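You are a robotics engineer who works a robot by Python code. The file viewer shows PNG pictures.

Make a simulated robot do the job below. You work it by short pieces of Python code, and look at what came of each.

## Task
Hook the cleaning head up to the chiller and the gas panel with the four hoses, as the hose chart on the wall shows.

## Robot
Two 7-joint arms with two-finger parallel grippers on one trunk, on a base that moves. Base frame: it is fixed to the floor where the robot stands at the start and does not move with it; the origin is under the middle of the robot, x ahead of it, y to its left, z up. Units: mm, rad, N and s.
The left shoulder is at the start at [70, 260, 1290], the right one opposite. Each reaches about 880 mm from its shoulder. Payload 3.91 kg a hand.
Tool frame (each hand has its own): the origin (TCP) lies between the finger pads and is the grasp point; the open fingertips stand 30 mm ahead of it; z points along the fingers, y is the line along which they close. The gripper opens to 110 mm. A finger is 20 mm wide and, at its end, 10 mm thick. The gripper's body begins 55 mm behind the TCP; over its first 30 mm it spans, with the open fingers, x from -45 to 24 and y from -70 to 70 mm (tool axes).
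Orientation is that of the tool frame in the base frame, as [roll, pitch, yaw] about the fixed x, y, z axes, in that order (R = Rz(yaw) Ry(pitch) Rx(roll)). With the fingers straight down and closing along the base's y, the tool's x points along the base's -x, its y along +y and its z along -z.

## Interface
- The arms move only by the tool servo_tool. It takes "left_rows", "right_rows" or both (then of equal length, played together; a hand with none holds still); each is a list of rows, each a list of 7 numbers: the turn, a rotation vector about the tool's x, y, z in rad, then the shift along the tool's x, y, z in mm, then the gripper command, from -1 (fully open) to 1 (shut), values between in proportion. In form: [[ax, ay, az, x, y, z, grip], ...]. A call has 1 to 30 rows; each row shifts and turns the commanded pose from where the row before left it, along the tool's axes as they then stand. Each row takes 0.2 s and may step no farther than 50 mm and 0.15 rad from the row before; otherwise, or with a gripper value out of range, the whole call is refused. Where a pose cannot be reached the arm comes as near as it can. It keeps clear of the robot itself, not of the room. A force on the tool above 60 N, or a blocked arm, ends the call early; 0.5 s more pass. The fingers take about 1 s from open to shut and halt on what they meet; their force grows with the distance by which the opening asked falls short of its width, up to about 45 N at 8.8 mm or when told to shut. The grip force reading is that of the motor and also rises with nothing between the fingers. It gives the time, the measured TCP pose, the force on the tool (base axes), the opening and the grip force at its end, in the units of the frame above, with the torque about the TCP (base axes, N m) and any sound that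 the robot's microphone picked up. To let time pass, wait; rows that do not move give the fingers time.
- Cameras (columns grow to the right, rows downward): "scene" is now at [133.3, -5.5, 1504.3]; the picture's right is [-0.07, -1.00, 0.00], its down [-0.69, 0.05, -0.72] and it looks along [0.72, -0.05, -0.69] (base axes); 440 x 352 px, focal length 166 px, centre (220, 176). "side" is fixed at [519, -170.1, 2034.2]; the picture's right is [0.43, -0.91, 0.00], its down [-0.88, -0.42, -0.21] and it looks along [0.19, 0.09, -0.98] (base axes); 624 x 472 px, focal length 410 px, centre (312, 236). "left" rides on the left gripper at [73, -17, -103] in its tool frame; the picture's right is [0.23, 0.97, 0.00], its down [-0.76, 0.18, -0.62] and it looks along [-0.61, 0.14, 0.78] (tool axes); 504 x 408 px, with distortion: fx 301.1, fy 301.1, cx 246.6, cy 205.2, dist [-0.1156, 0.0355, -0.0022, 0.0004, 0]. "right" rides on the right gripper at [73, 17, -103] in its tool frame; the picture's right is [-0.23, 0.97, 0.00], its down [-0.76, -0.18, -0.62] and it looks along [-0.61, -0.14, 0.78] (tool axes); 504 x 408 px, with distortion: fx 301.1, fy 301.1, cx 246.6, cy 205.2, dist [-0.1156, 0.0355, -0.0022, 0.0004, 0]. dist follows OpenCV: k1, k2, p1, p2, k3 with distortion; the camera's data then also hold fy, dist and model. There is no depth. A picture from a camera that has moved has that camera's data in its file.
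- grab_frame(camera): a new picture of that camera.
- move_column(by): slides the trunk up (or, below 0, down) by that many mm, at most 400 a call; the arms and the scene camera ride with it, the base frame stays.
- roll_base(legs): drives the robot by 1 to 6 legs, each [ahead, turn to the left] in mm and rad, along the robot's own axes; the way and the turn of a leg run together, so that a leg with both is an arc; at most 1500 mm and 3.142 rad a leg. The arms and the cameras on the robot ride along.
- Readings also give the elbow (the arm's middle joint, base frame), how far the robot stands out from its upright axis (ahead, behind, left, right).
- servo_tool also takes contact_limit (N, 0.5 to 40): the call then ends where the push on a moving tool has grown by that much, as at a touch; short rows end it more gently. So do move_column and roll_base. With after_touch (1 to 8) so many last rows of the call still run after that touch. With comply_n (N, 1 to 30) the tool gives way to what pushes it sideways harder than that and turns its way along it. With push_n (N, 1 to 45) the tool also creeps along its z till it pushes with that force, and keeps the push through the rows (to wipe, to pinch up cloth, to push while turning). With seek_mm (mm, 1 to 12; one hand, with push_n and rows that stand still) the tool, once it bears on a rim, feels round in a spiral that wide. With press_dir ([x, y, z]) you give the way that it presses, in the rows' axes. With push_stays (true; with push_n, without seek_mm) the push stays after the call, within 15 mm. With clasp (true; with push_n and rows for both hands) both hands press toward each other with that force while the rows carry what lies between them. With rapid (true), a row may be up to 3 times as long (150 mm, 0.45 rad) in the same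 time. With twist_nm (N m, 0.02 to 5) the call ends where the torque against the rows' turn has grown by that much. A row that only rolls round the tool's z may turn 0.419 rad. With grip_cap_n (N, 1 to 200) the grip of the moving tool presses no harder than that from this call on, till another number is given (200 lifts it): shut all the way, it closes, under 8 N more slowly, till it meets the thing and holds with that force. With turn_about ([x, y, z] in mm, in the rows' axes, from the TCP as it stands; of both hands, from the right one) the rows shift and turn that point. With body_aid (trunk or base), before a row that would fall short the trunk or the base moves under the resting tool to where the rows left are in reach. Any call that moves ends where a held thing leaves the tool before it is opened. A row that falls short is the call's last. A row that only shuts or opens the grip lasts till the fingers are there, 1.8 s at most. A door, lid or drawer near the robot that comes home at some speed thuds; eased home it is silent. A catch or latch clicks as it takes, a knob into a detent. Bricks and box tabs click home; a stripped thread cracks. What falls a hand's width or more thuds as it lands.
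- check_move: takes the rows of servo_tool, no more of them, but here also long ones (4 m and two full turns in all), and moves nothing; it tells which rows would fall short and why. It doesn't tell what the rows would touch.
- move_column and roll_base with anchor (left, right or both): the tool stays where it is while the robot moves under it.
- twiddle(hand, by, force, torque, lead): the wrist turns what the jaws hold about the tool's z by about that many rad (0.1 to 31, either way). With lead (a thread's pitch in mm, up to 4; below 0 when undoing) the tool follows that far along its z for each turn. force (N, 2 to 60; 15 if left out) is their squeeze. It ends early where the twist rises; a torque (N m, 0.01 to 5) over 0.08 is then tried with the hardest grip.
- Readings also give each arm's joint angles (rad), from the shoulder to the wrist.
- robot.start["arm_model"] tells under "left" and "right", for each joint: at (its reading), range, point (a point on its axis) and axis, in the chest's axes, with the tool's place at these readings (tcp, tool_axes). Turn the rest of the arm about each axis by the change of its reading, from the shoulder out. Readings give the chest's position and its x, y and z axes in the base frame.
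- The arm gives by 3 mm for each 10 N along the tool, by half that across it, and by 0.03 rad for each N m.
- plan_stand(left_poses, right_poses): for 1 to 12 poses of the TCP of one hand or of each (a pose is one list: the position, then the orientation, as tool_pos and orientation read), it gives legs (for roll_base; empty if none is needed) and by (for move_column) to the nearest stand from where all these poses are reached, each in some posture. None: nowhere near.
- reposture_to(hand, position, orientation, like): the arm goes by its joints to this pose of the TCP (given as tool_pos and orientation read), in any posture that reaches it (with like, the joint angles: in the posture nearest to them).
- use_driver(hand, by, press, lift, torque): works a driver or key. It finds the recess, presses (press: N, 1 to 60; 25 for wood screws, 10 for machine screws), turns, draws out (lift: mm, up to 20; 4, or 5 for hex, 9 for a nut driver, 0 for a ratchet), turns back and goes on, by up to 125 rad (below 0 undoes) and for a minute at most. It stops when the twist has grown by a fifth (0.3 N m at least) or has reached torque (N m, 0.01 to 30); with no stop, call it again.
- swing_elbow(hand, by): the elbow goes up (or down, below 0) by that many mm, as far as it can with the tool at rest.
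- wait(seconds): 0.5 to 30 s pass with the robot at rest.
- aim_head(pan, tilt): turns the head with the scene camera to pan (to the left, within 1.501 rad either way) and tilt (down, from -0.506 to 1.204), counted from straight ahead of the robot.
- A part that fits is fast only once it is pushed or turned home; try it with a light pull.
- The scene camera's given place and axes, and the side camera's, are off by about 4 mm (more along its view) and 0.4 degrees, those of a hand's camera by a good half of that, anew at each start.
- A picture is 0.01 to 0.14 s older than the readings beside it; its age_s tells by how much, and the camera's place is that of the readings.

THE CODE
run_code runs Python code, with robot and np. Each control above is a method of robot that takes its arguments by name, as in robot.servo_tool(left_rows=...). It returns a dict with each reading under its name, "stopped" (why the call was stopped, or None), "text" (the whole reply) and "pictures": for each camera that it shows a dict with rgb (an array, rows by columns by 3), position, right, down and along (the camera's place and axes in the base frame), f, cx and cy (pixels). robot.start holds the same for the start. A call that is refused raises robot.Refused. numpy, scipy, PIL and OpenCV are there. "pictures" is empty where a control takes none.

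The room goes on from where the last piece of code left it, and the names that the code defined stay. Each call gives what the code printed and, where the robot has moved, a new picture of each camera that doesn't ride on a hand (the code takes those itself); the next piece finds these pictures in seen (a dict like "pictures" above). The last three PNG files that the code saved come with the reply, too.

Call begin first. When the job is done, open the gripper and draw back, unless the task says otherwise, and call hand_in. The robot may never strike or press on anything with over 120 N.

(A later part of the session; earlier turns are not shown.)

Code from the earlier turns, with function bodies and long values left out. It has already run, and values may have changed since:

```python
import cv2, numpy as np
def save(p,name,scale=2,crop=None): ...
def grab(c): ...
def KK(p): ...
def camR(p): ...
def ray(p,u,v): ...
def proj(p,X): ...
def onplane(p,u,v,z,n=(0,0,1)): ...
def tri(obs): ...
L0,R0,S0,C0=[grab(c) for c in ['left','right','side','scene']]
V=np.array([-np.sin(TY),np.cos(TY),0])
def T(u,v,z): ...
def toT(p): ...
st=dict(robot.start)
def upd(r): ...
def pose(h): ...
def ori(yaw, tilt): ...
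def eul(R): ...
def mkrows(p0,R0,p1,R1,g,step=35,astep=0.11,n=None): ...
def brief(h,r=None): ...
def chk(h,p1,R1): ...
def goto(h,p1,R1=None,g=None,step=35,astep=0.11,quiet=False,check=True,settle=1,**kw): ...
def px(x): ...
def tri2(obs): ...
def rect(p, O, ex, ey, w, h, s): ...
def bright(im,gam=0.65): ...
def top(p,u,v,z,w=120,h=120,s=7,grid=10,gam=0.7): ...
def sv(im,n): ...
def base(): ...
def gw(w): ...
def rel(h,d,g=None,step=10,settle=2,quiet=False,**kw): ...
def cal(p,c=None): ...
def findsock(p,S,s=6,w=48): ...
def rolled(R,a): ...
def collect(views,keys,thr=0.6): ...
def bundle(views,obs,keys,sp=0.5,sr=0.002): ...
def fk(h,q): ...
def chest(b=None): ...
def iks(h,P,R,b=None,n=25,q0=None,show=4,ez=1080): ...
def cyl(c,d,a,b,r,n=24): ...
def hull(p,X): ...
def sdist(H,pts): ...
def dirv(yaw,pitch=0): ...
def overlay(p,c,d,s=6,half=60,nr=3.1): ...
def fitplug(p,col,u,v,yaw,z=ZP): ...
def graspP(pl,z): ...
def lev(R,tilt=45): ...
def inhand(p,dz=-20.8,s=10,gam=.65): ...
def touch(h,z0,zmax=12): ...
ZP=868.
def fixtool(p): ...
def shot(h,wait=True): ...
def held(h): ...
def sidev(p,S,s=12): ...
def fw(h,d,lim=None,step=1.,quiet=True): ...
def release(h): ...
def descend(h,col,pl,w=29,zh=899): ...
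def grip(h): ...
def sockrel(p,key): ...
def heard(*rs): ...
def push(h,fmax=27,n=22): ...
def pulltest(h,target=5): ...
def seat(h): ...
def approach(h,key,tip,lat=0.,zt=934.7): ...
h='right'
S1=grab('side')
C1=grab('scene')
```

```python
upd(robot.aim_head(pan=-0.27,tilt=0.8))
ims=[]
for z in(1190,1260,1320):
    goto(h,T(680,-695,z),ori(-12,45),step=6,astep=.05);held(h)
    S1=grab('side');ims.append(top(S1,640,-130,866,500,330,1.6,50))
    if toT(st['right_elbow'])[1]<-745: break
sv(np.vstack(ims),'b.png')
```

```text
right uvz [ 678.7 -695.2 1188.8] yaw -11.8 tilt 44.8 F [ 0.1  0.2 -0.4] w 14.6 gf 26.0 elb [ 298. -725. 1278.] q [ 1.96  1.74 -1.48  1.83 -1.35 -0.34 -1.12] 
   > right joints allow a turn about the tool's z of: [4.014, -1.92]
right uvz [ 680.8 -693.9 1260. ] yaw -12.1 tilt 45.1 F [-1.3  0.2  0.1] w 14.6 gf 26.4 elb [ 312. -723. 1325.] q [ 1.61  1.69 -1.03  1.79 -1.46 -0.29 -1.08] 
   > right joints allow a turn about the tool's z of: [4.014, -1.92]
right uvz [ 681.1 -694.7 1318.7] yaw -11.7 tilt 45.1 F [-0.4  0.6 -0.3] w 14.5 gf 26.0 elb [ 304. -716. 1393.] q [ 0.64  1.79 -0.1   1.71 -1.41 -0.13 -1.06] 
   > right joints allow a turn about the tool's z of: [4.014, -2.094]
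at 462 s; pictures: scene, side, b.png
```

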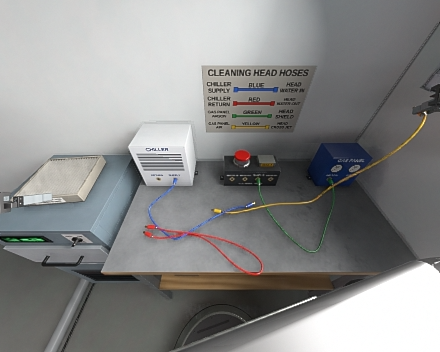

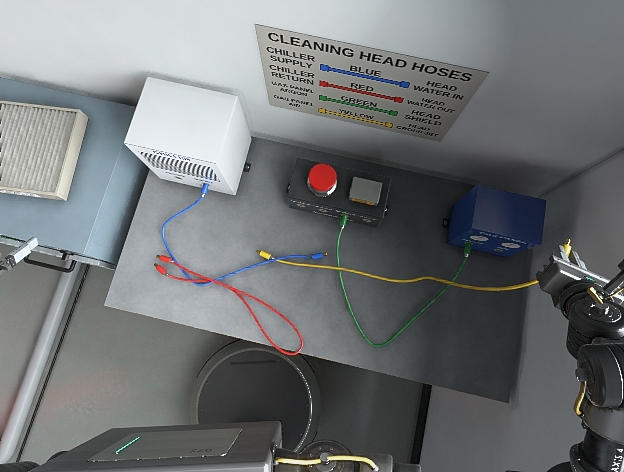

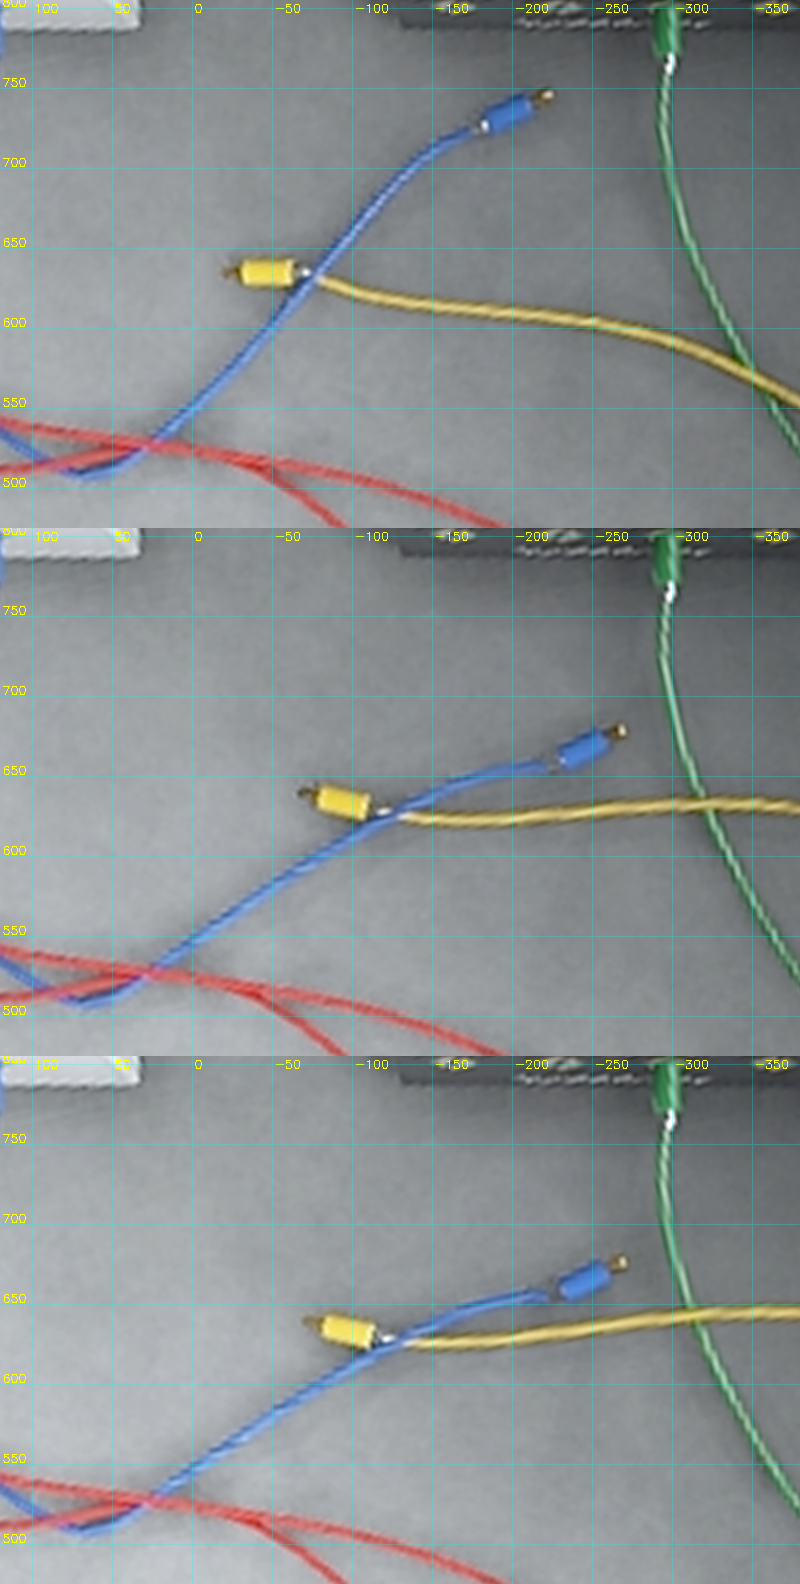

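```python
iks('right',T(590,-690,1305),ori(-15,45),n=1,q0=st['right_joint angles'])
goto(h,T(590,-690,1305),ori(-15,45),step=6,astep=.05);held(h)
goto('left',T(600,100,1080),ori(-30,45),g=gw(30))
goto('left',T(657,-222,945),ori(-65,45),astep=.07,settle=2)
P1=shot('left');pl,im=fitplug(P1,'blue',664,-246,-65,z=ZP);print(pl);sv(im,'a.png');save(P1,'b.png')
```

```text
m 0.18 [ 1.02  2.04 -0.57  2.05 -1.28 -0.05 -0.85] elb [ 203. -720. 1413.]
right uvz [ 587.1 -688.7 1306.7] yaw -15.2 tilt 44.7 F [-0.5  0.  -0.6] w 14.5 gf 25.8 elb [ 192. -709. 1432.] q [ 0.93  2.11 -0.55  2.06 -1.2  -0.02 -0.83] 
   > right joints allow a turn about the tool's z of: [3.84, -2.094]
left uvz [ 601.1  100.3 1077.7] yaw -29.7 tilt 44.9 F [ 0.1 -0.7  0.5] w 29.6 gf 0.1 elb [ 352.  406. 1214.] q [ 1.3   0.58 -1.23  2.05 -1.14 -0.55 -1.15] 
   > left joints allow a turn about the tool's z of: [1.92, -4.189]
left uvz [ 653.2 -222.7  946.7] yaw -65.2 tilt 45.3 F [ 0.4  0.  -0.5] w 29.6 gf 0.2 elb [ 436.  143. 1149.] q [ 1.16 -0.18 -1.46  1.11 -0.74 -0.21 -1.98] 
   > left joints allow a turn about the tool's z of: [1.92, -2.094]
[ 663.607 -248.592  -63.885]
at 472 s; pictures: scene, side, a.png, b.png
```

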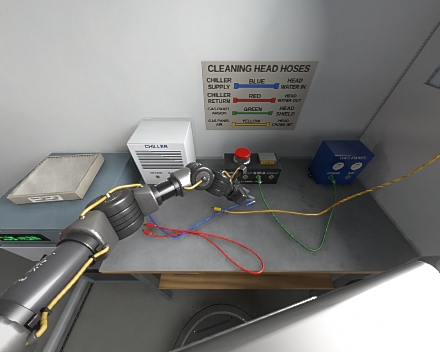

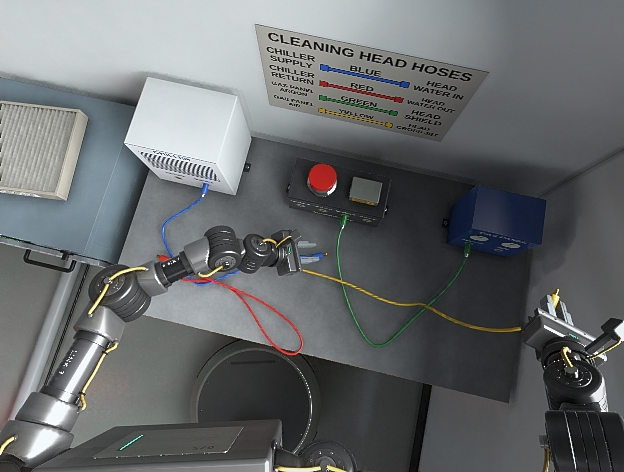

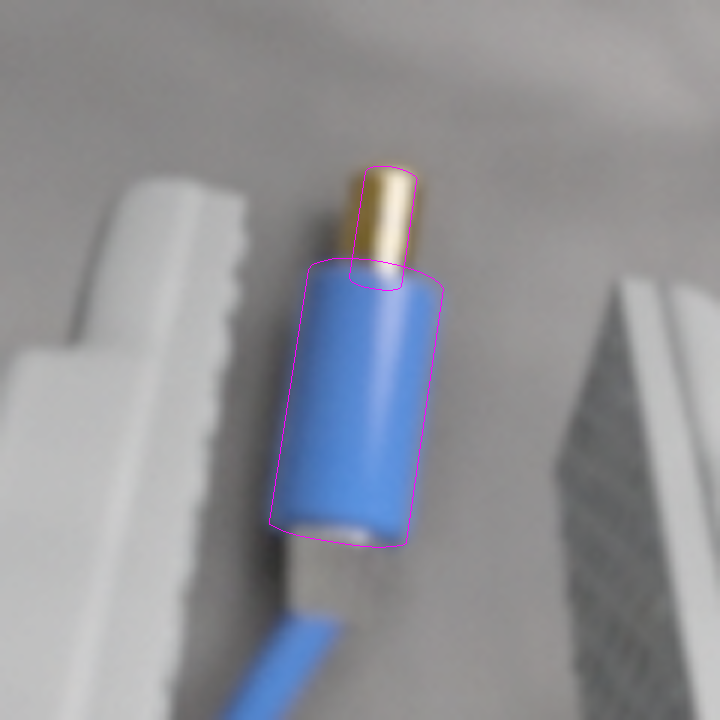

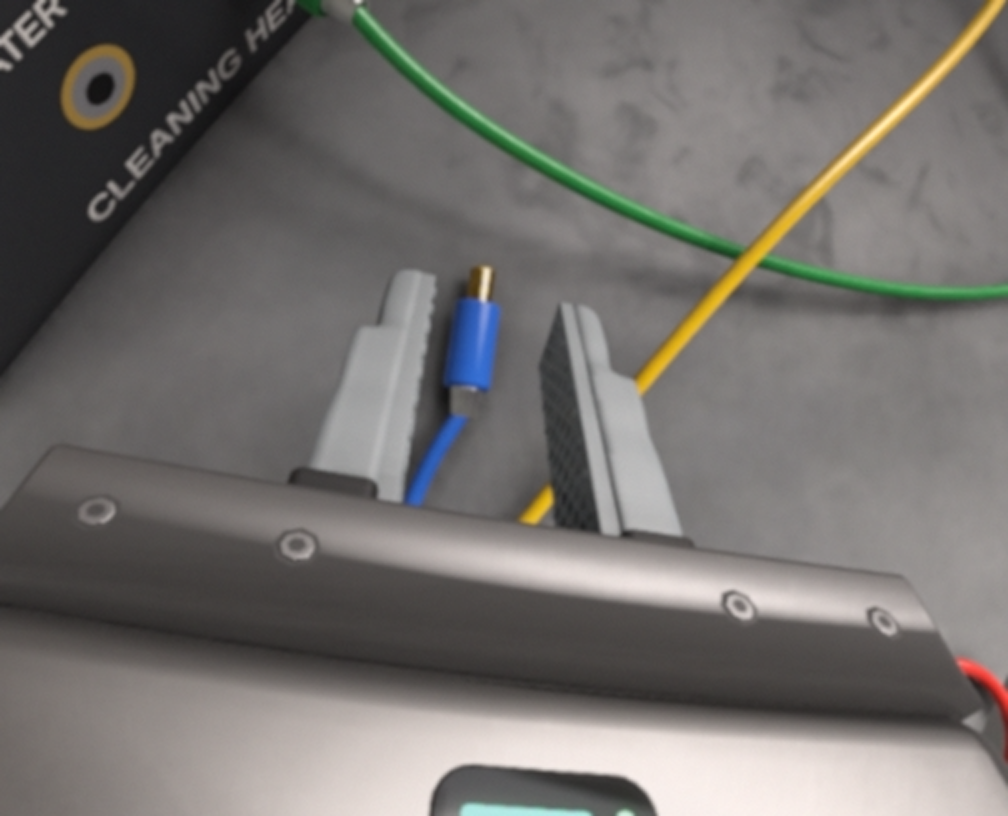

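```python
pl,p,im=descend('left','blue',pl,w=28);sv(im,'a.png')
sv(grip('left'),'b.png')
goto('left',T(660,-195,990),ori(-55,45),step=6,astep=.04);held('left');held('right')
C1=grab('scene');save(C1,'c.png',6,(130,150,310,280))
```

```text
Traceback (most recent call last):
  File "code53", line 2, in <module>
    pl,p,im=descend('left','blue',pl,w=28);sv(im,'a.png')
            ~~~~~~~^^^^^^^^^^^^^^^^^^^^^^^
  File "code34", line 5, in descend
    goto(h,graspP(pl,zh),ori(pl[2],45),step=6,settle=2,contact_limit=5,quiet=True)
    ~~~~^^^^^^^^^^^^^^^^^^^^^^^^^^^^^^^^^^^^^^^^^^^^^^^^^^^^^^^^^^^^^^^^^^^^^^^^^^
  File "code5", line 9, in goto
    if 'every row is in reach' not in t: raise RuntimeError(t)
                                         ^^^^^^^^^^^^^^^^^^^^^
RuntimeError: left hand would fall short: row 9, 10 (row 9: the arm would meet the robot's body; short by 2.0 mm and 0.052 rad; no clear posture reaches the last pose from here; it does with the tool turned by [-0.105, -0.192, -0.14] rad about the base axes; with body_aid the robot looks for a place from which the rows are in reach)
at 475 s; pictures: scene, side
```

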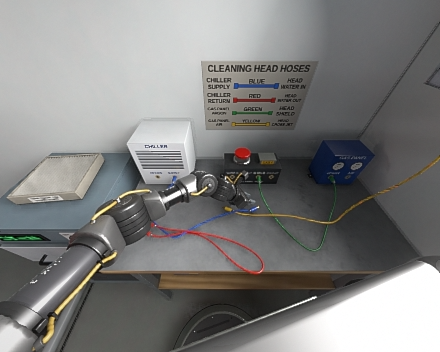

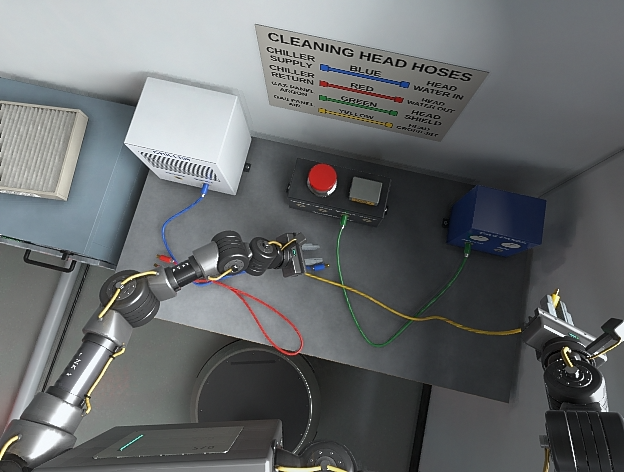

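```python
brief('left');brief('right')
P1=shot('left');save(P1,'a.png');sv(top(P1,640,-230,868,200,160,5,10),'b.png');C1=grab('scene');save(C1,'c.png',6,(130,150,310,280))
```

```text
left uvz [ 655.8 -232.6  917.5] yaw -64.2 tilt 44.9 F [ 0.7 -0.4  0. ] w 27.9 gf 0.1 elb [ 433.  121. 1136.] q [ 1.12 -0.23 -1.51  1.01 -0.68 -0.19 -2.04] 
right uvz [ 587.5 -690.2 1304.7] yaw -15.4 tilt 44.7 F [-0.1 -0.7 -0.4] w 14.5 gf 26.3 elb [ 196. -710. 1426.] q [ 0.91  2.11 -0.51  2.04 -1.22  0.   -0.84]
at 475 s; pictures: scene, side, a.png, b.png, c.png
```

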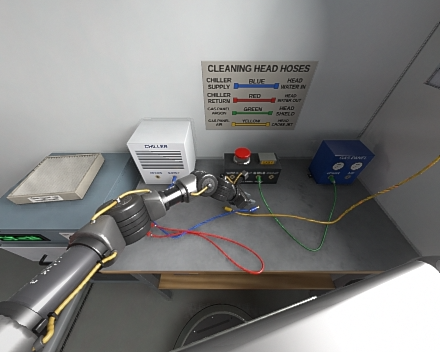

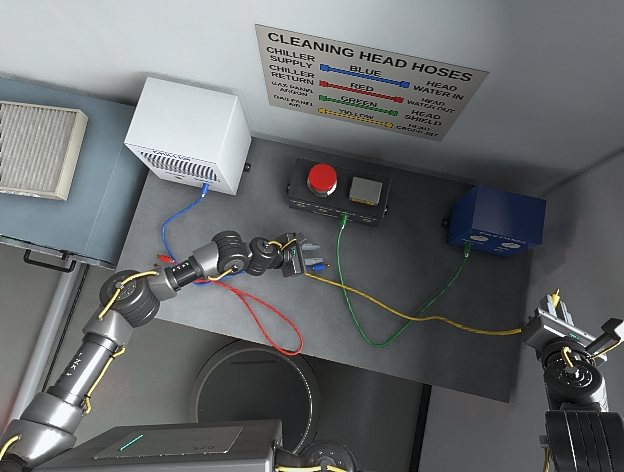

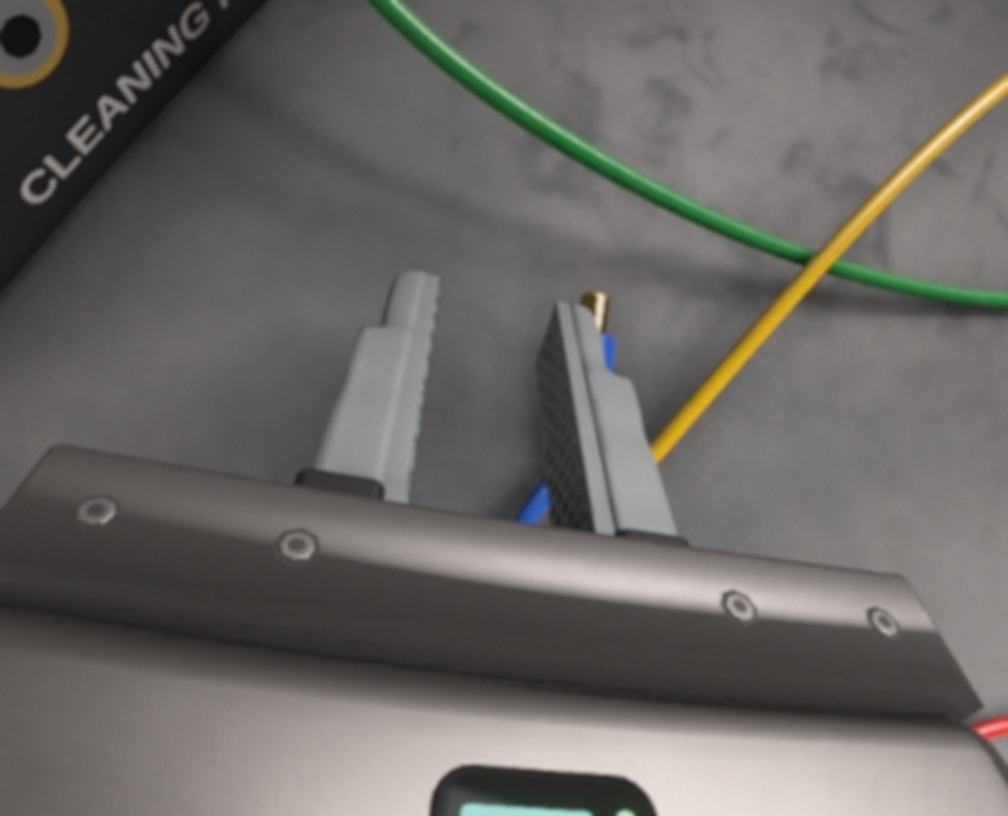

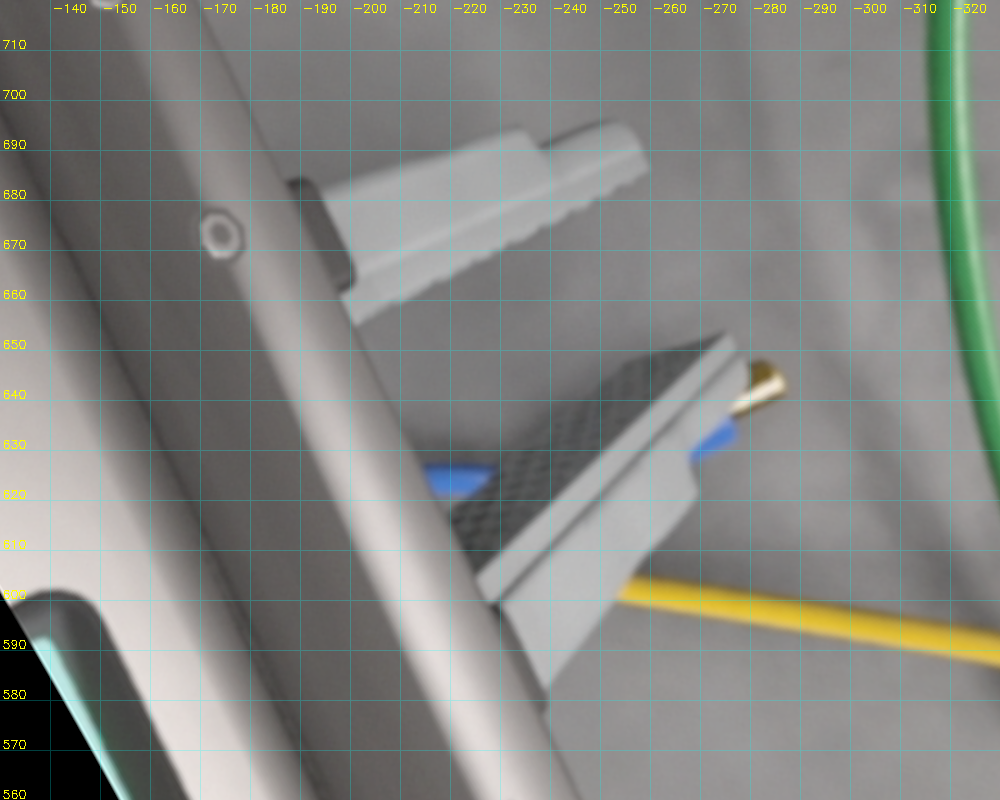

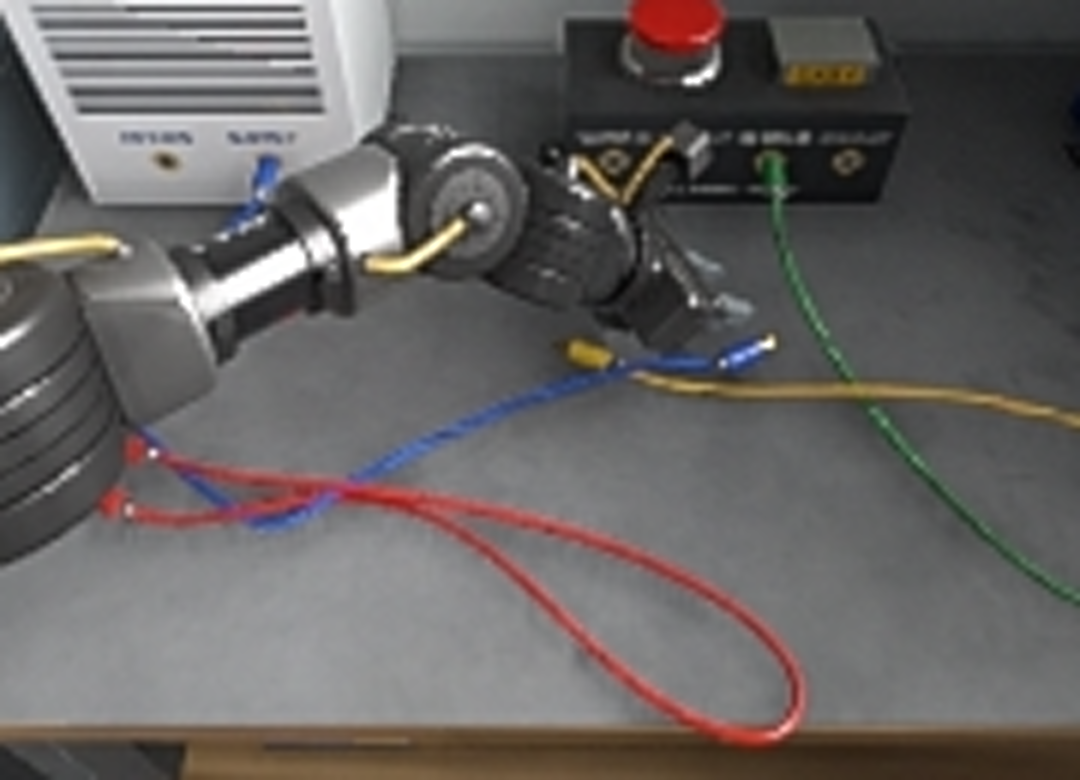

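```python
rel('right',(0,10,-45),step=6);held('right')
rel('left',(-20,-5,35),step=10,quiet=True)
r=upd(robot.roll_base(legs=[[0,float(np.radians(3)-base()[2])]],anchor='both'));print(base());brief('right',r);brief('left')
goto('left',T(622,-240,940),ori(-63,45),astep=.07,settle=2)
P1=shot('left');pl,im=fitplug(P1,'blue',630,-259,-63,z=ZP);print(pl);sv(im,'a.png');save(P1,'b.png')
```

```text
right uvz [ 588.7 -681.3 1260.2] yaw -15.2 tilt 44.7 F [-1.1  0.5 -0.5] w 14.5 gf 25.8 elb [ 194. -716. 1407.] q [ 0.99  2.09 -0.68  2.13 -1.15 -0.11 -0.8 ] 
   > right joints allow a turn about the tool's z of: [3.84, -2.094]
(np.float64(88.22124544963611), np.float64(-125.17376662589915), np.float64(0.05281516050868615))
right uvz [ 587.2 -683.  1261. ] yaw -15.5 tilt 44.9 F [ 0.3  1.  -0.9] w 14.5 gf 25.8 elb [ 199. -737. 1420.] q [ 0.17  1.89  0.13  2.06 -1.16 -0.17 -0.73] 
left uvz [ 636.  -238.9  952. ] yaw -64.4 tilt 45.0 F [ 1.4 -1.   0.3] w 27.9 gf 0.0 elb [ 489.  160. 1134.] q [ 1.12  0.09 -1.42  1.47 -0.75 -0.44 -1.79] 
left uvz [ 622.5 -238.4  939.1] yaw -62.9 tilt 45.0 F [0.2 0.6 0. ] w 27.9 gf 0.2 elb [ 487.  160. 1121.] q [ 1.09  0.1  -1.44  1.51 -0.72 -0.5  -1.77] 
   > left joints allow a turn about the tool's z of: [1.92, -3.316]
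[ 632.231 -261.491  -64.285]
at 483 s; pictures: scene, side, a.png, b.png
```

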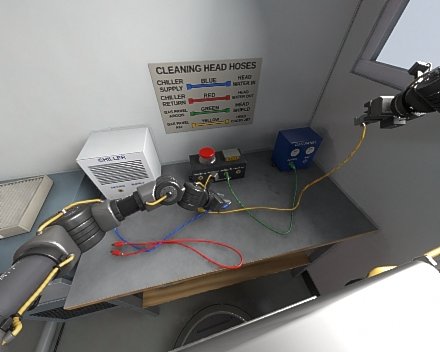

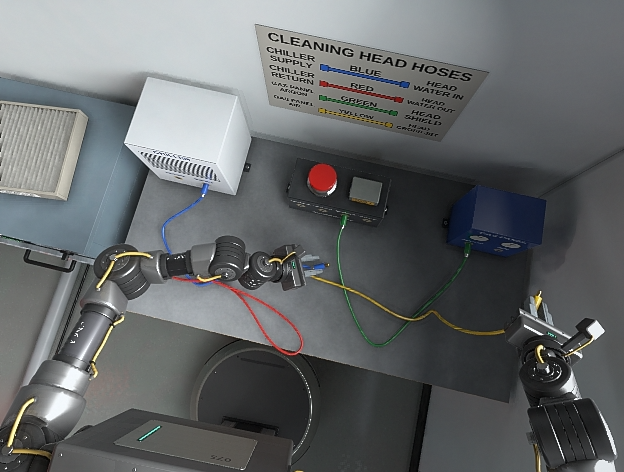

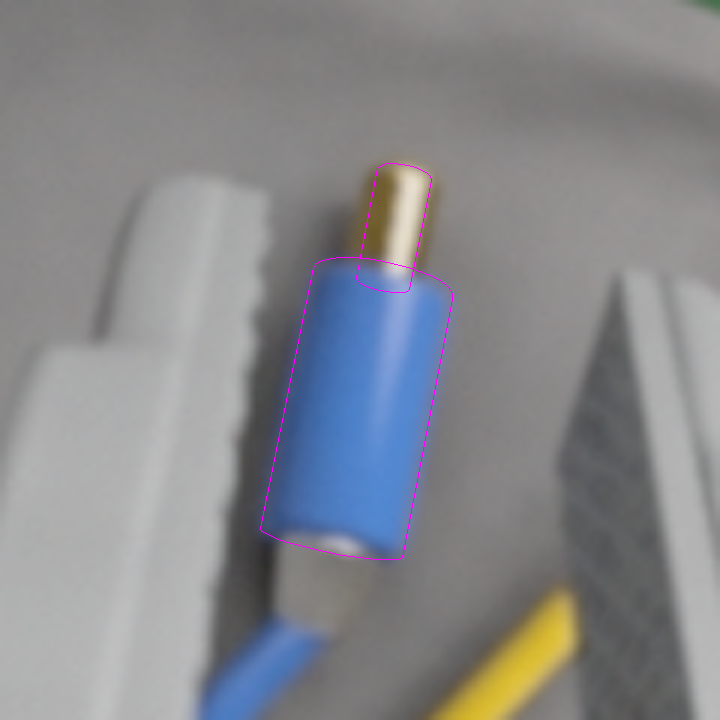

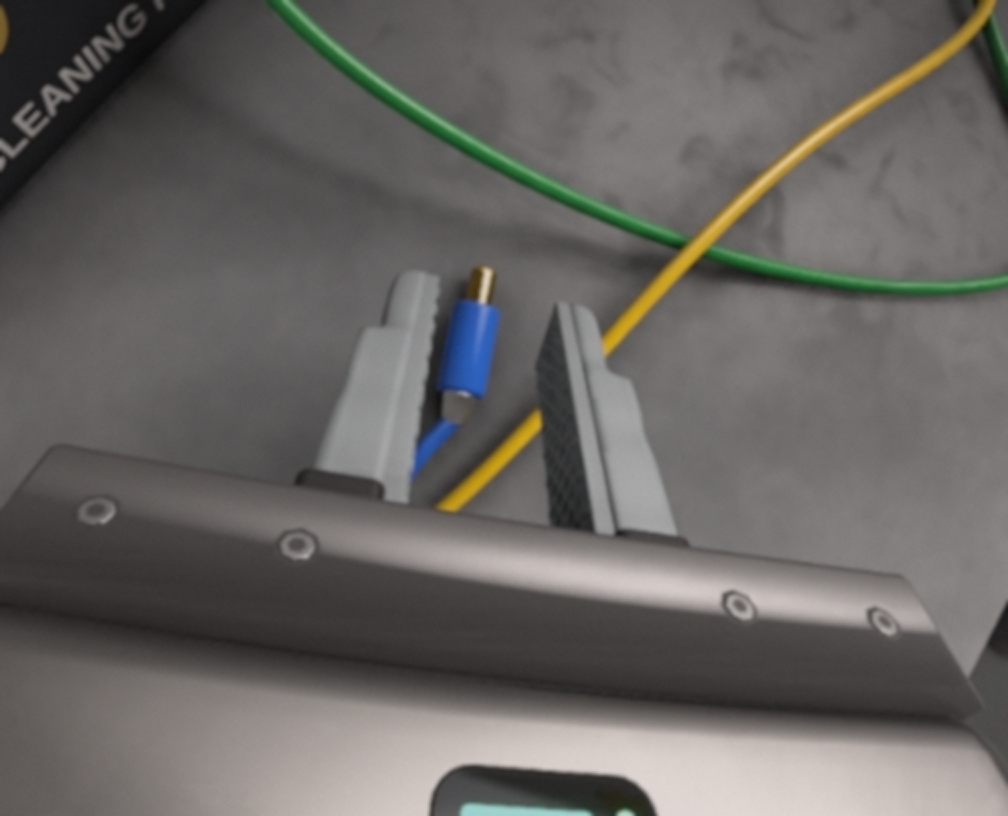

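```python
pl,p,im=descend('left','blue',pl,w=25);sv(im,'a.png')
sv(grip('left'),'b.png')
```

```text
plug [ 633.4 -259.6  -65. ] off [0.6 1.8 0. ]
plug [ 633.9 -261.   -64.7] off [-0.2 -0.   0. ]
left uvz [ 624.3 -243.7  899.7] yaw -63.7 tilt 45.1 F [-0.8  0.1 -0.1] w 24.7 gf 0.0 elb [ 475.  155. 1103.] q [ 1.04  0.08 -1.48  1.41 -0.62 -0.45 -1.88] 
touch at 888.1 True
dz -18.864731983711522 14.6 13.5 [-0.1, 0.6, 1.6]
left uvz [ 625.7 -242.7  909.4] yaw -63.7 tilt 44.9 F [ 0.4 -0.6 -0.6] w 14.6 gf 25.9 elb [ 479.  156. 1108.] q [ 1.05  0.08 -1.48  1.43 -0.65 -0.46 -1.86]
at 499 s; pictures: scene, side, a.png, b.png
```

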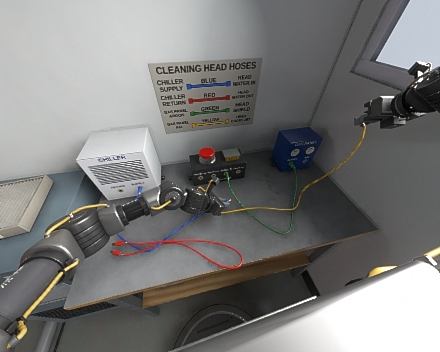

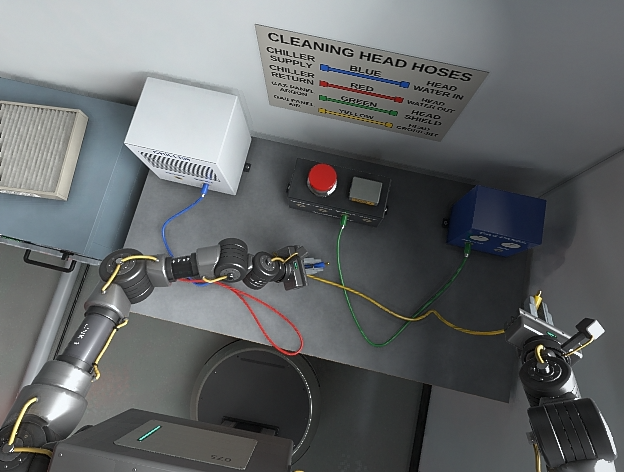

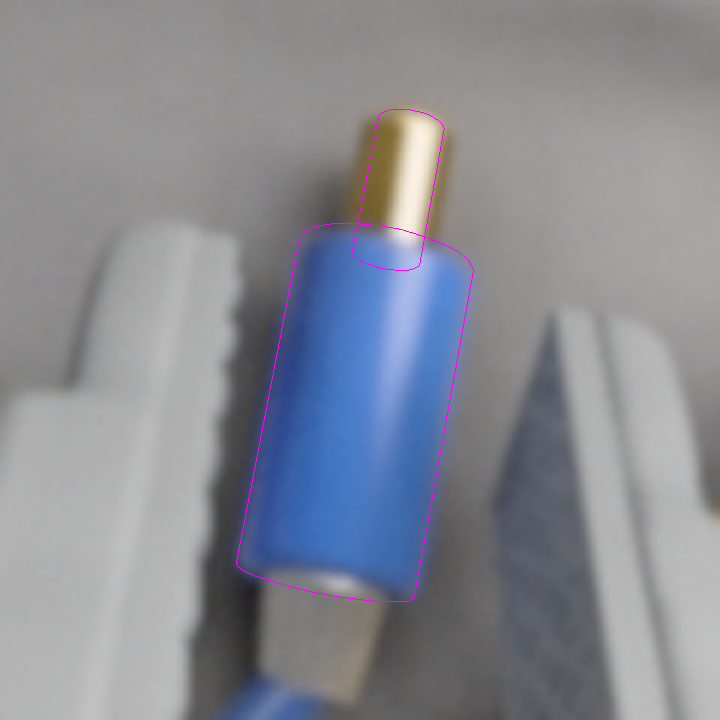

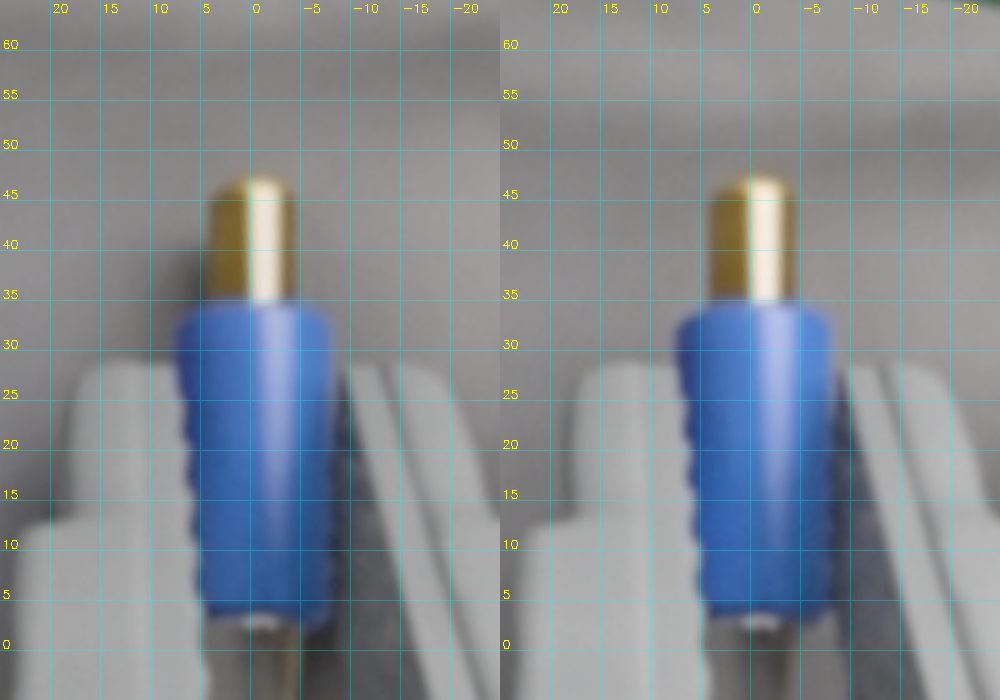

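```python
goto('left',T(640,-205,1000),ori(-55,45),step=6,astep=.04);held('left')
goto('left',T(700,-165,1020),ori(-20,45),step=8,astep=.04);held('left');held('right')
C1=grab('scene');m=proj(C1,T(620,-100,870))[0].astype(int);save(C1,'c.png',6,(m[0]-90,m[1]-65,m[0]+90,m[1]+65))
S1=grab('side');sv(top(S1,620,-100,866,700,480,1.7,50),'b.png')
```

```text
left uvz [ 640.4 -204.4  999.1] yaw -55.0 tilt 45.1 F [ 1.2 -0.3 -1.1] w 14.6 gf 25.7 elb [ 498.  188. 1154.] q [ 1.18  0.16 -1.36  1.64 -0.88 -0.59 -1.53] 
   > left joints allow a turn about the tool's z of: [2.094, -4.189]
left uvz [ 698.2 -165.9 1019.4] yaw -20.2 tilt 44.9 F [-0.8  2.1 -0.4] w 14.6 gf 25.6 elb [ 506.  144. 1167.] q [ 1.21  0.04 -1.27  1.52 -1.17 -1.   -0.95] 
   > left joints allow a turn about the tool's z of: [2.967, -5.061]
at 506 s; pictures: scene, side, c.png, b.png
```

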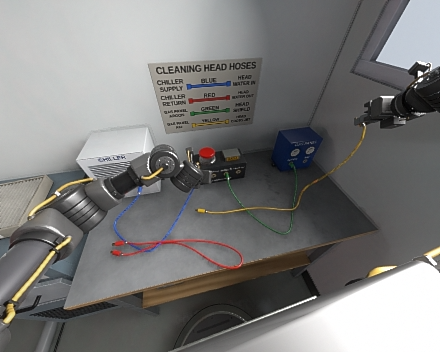

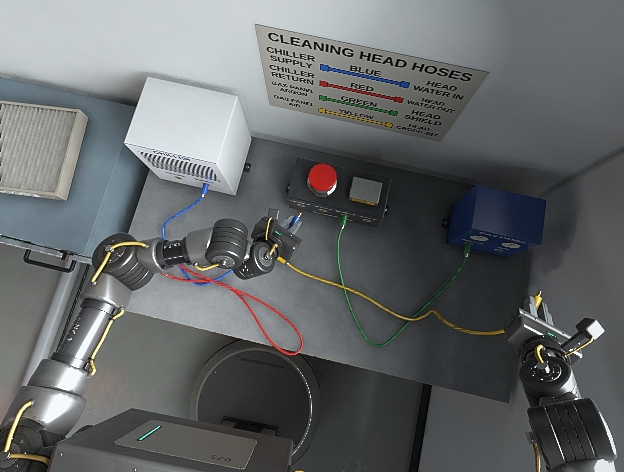

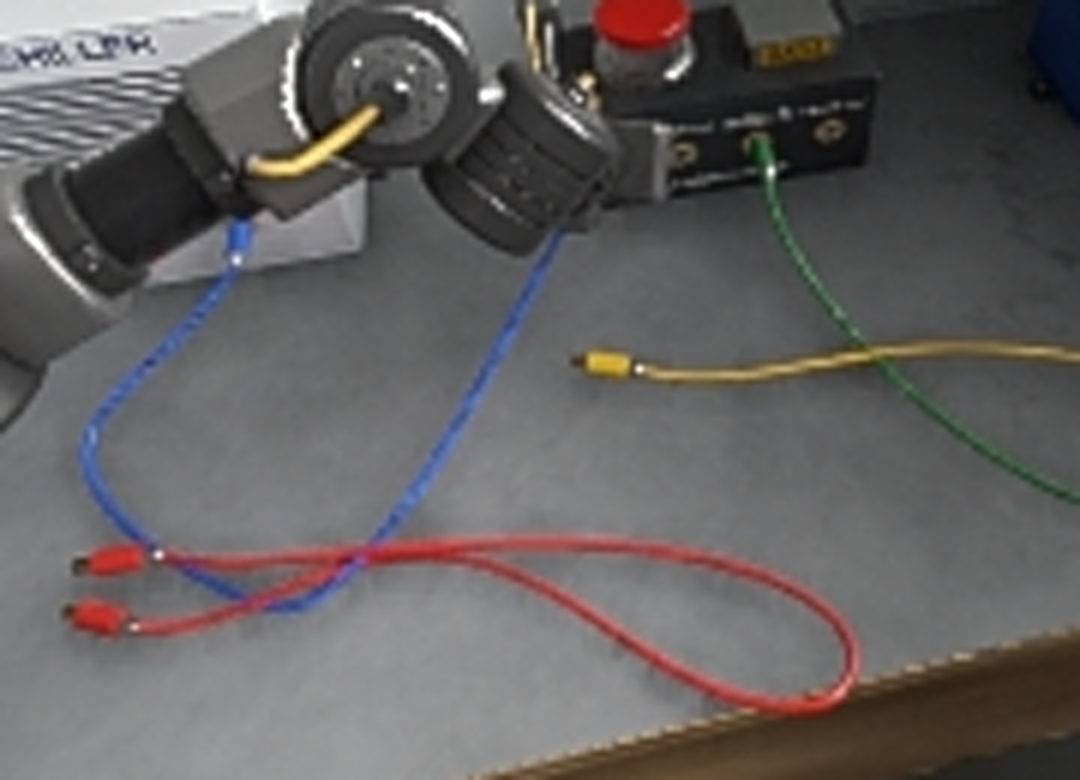

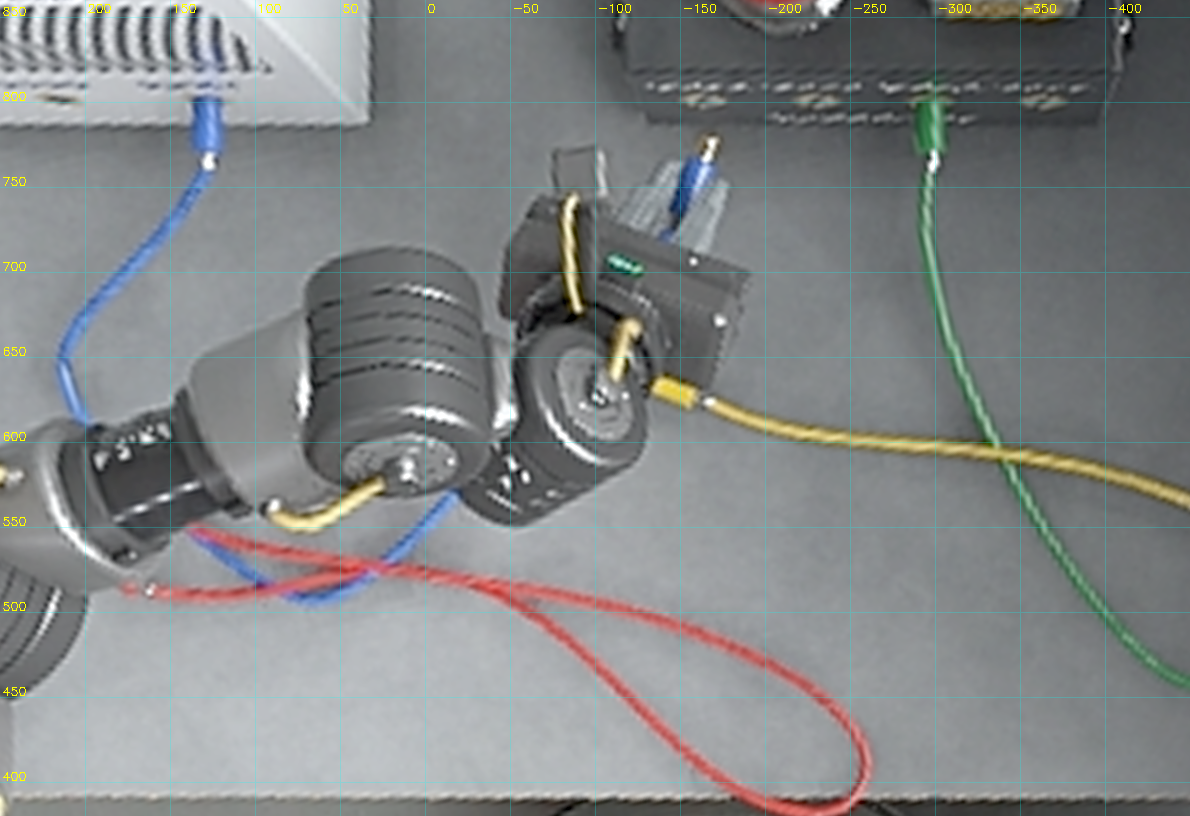

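```python
goto('left',T(722,-171.7,965),ori(0,45),step=8,astep=.04);held('left')
goto('left',T(724,-171.7,934.5),ori(0,45),step=6,settle=2);held('left')
approach('left','win',46.5,lat=-0.2,zt=934.2)
```

```text
left uvz [ 721.9 -170.4  966.1] yaw -0.0 tilt 45.2 F [-1.1  0.2 -0.5] w 14.6 gf 26.0 elb [ 496.   86. 1144.] q [ 1.14 -0.1  -1.33  1.23 -1.06 -1.19 -0.82] 
   > left joints allow a turn about the tool's z of: [3.142, -4.363]
left uvz [ 726.4 -173.1  934.6] yaw -0.1 tilt 45.0 F [0.1 0.3 0.3] w 14.6 gf 25.4 elb [ 493.   91. 1143.] q [ 1.14 -0.1  -1.44  1.18 -0.9  -1.13 -0.87] 
   > left joints allow a turn about the tool's z of: [3.142, -3.665]
[ 59.2   1.9 -19.5] 0.7665117383003235 934.3876328261318
[ 51.8  -0.9 -18.5] 0.7127179503440857 932.5744002591603
[ 50.9  -0.5 -19.9] 0.6897388100624084 933.4688999109965
uvz [ 741.8 -171.3  934.5] F [-1.2  1.5  0.6] [-1.1  0.7  0.5] Tq [-0.03 -0.03  0.  ] w 14.6  []
[ 740.97  -170.89   934.452] [ 741.773 -171.295  934.5  ]
at 518 s; pictures: scene, side, a.png
```

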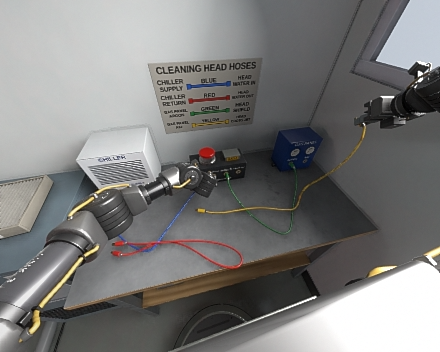

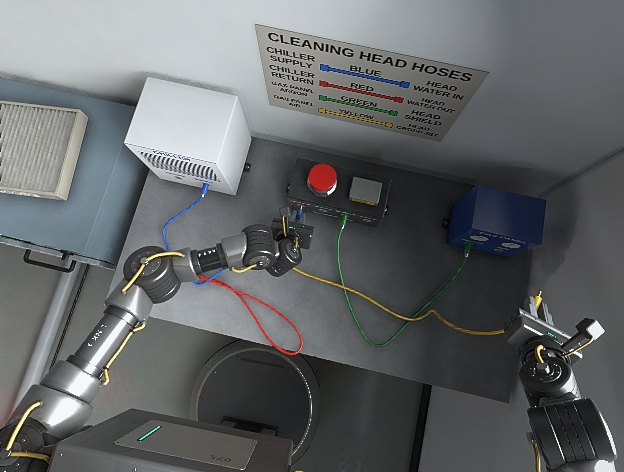

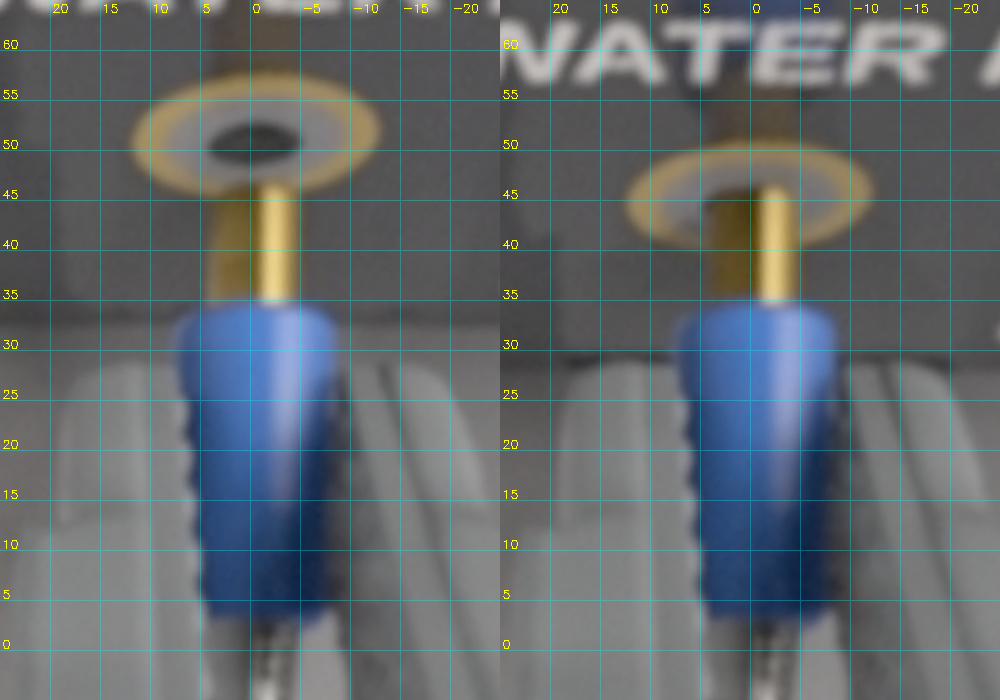

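```python
rel('left',(0,.3,0),quiet=True)
seat('left');brief('right')
```

```text
[ 742.3 -170.8  934.7] [-3.   0.4  0.7] 14.6 [] 
[ 743.1 -171.5  935.7] [-3.8  0.8  1.3] 14.6 [] 
[ 743.6 -171.4  935.7] [-4.8 -0.2  2.1] 14.6 [] 
[ 746.1 -170.6  935.5] [-4.6  2.   1.4] 14.6 [] 
[ 747.  -170.1  935.4] [-7.9  0.4 -1. ] 14.6 [] 
[ 748.2 -170.   936.3] [-9.7  0.9 -0.6] 14.6 [] 
[ 748.4 -170.2  936.2] [-10.9  -0.4  -0.7] 14.2 [] 
[ 748.7 -170.5  935.7] [-14.2   1.2   1.5] 14.2 [] 
[ 749.5 -170.7  936. ] [-15.8   2.1   2.1] 14.3 [] 
[ 753.5 -170.4  936.5] [-13.1  -1.1  -0.1] 14.3 ['heard: snap'] 
uvz [ 753.2 -170.1  935.1] F [-12.4   0.3   1.2] [-12.   -0.1   1.5] Tq [-0.02  0.2  -0.05] w 14.3  []
holds [ 5.9 -2.   0. ] [ 753.  -170.1  934.6]
left uvz [ 752.1 -170.8  935.9] yaw 0.1 tilt 44.9 F [-0.2 -0.6  0.1] w 30.4 gf 0.1 elb [ 496.   82. 1152.] q [ 1.18 -0.12 -1.48  1.08 -0.83 -1.04 -0.93] 
   > left joints allow a turn about the tool's z of: [2.967, -3.316]
left uvz [ 715.6 -170.2  987.9] yaw 0.1 tilt 44.9 F [0.5 0.1 0.7] w 30.4 gf 0.1 elb [ 491.   83. 1145.] q [ 1.13 -0.11 -1.22  1.27 -1.23 -1.25 -0.74] 
   > left joints allow a turn about the tool's z of: [3.142, -5.061]
right uvz [ 586.9 -682.7 1261.3] yaw -15.4 tilt 44.8 F [0.1 0.5 0.1] w 14.6 gf 27.7 elb [ 200. -737. 1420.] q [ 0.17  1.89  0.13  2.06 -1.16 -0.17 -0.73]
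at 551 s; pictures: scene, side, a.png, b.png
```

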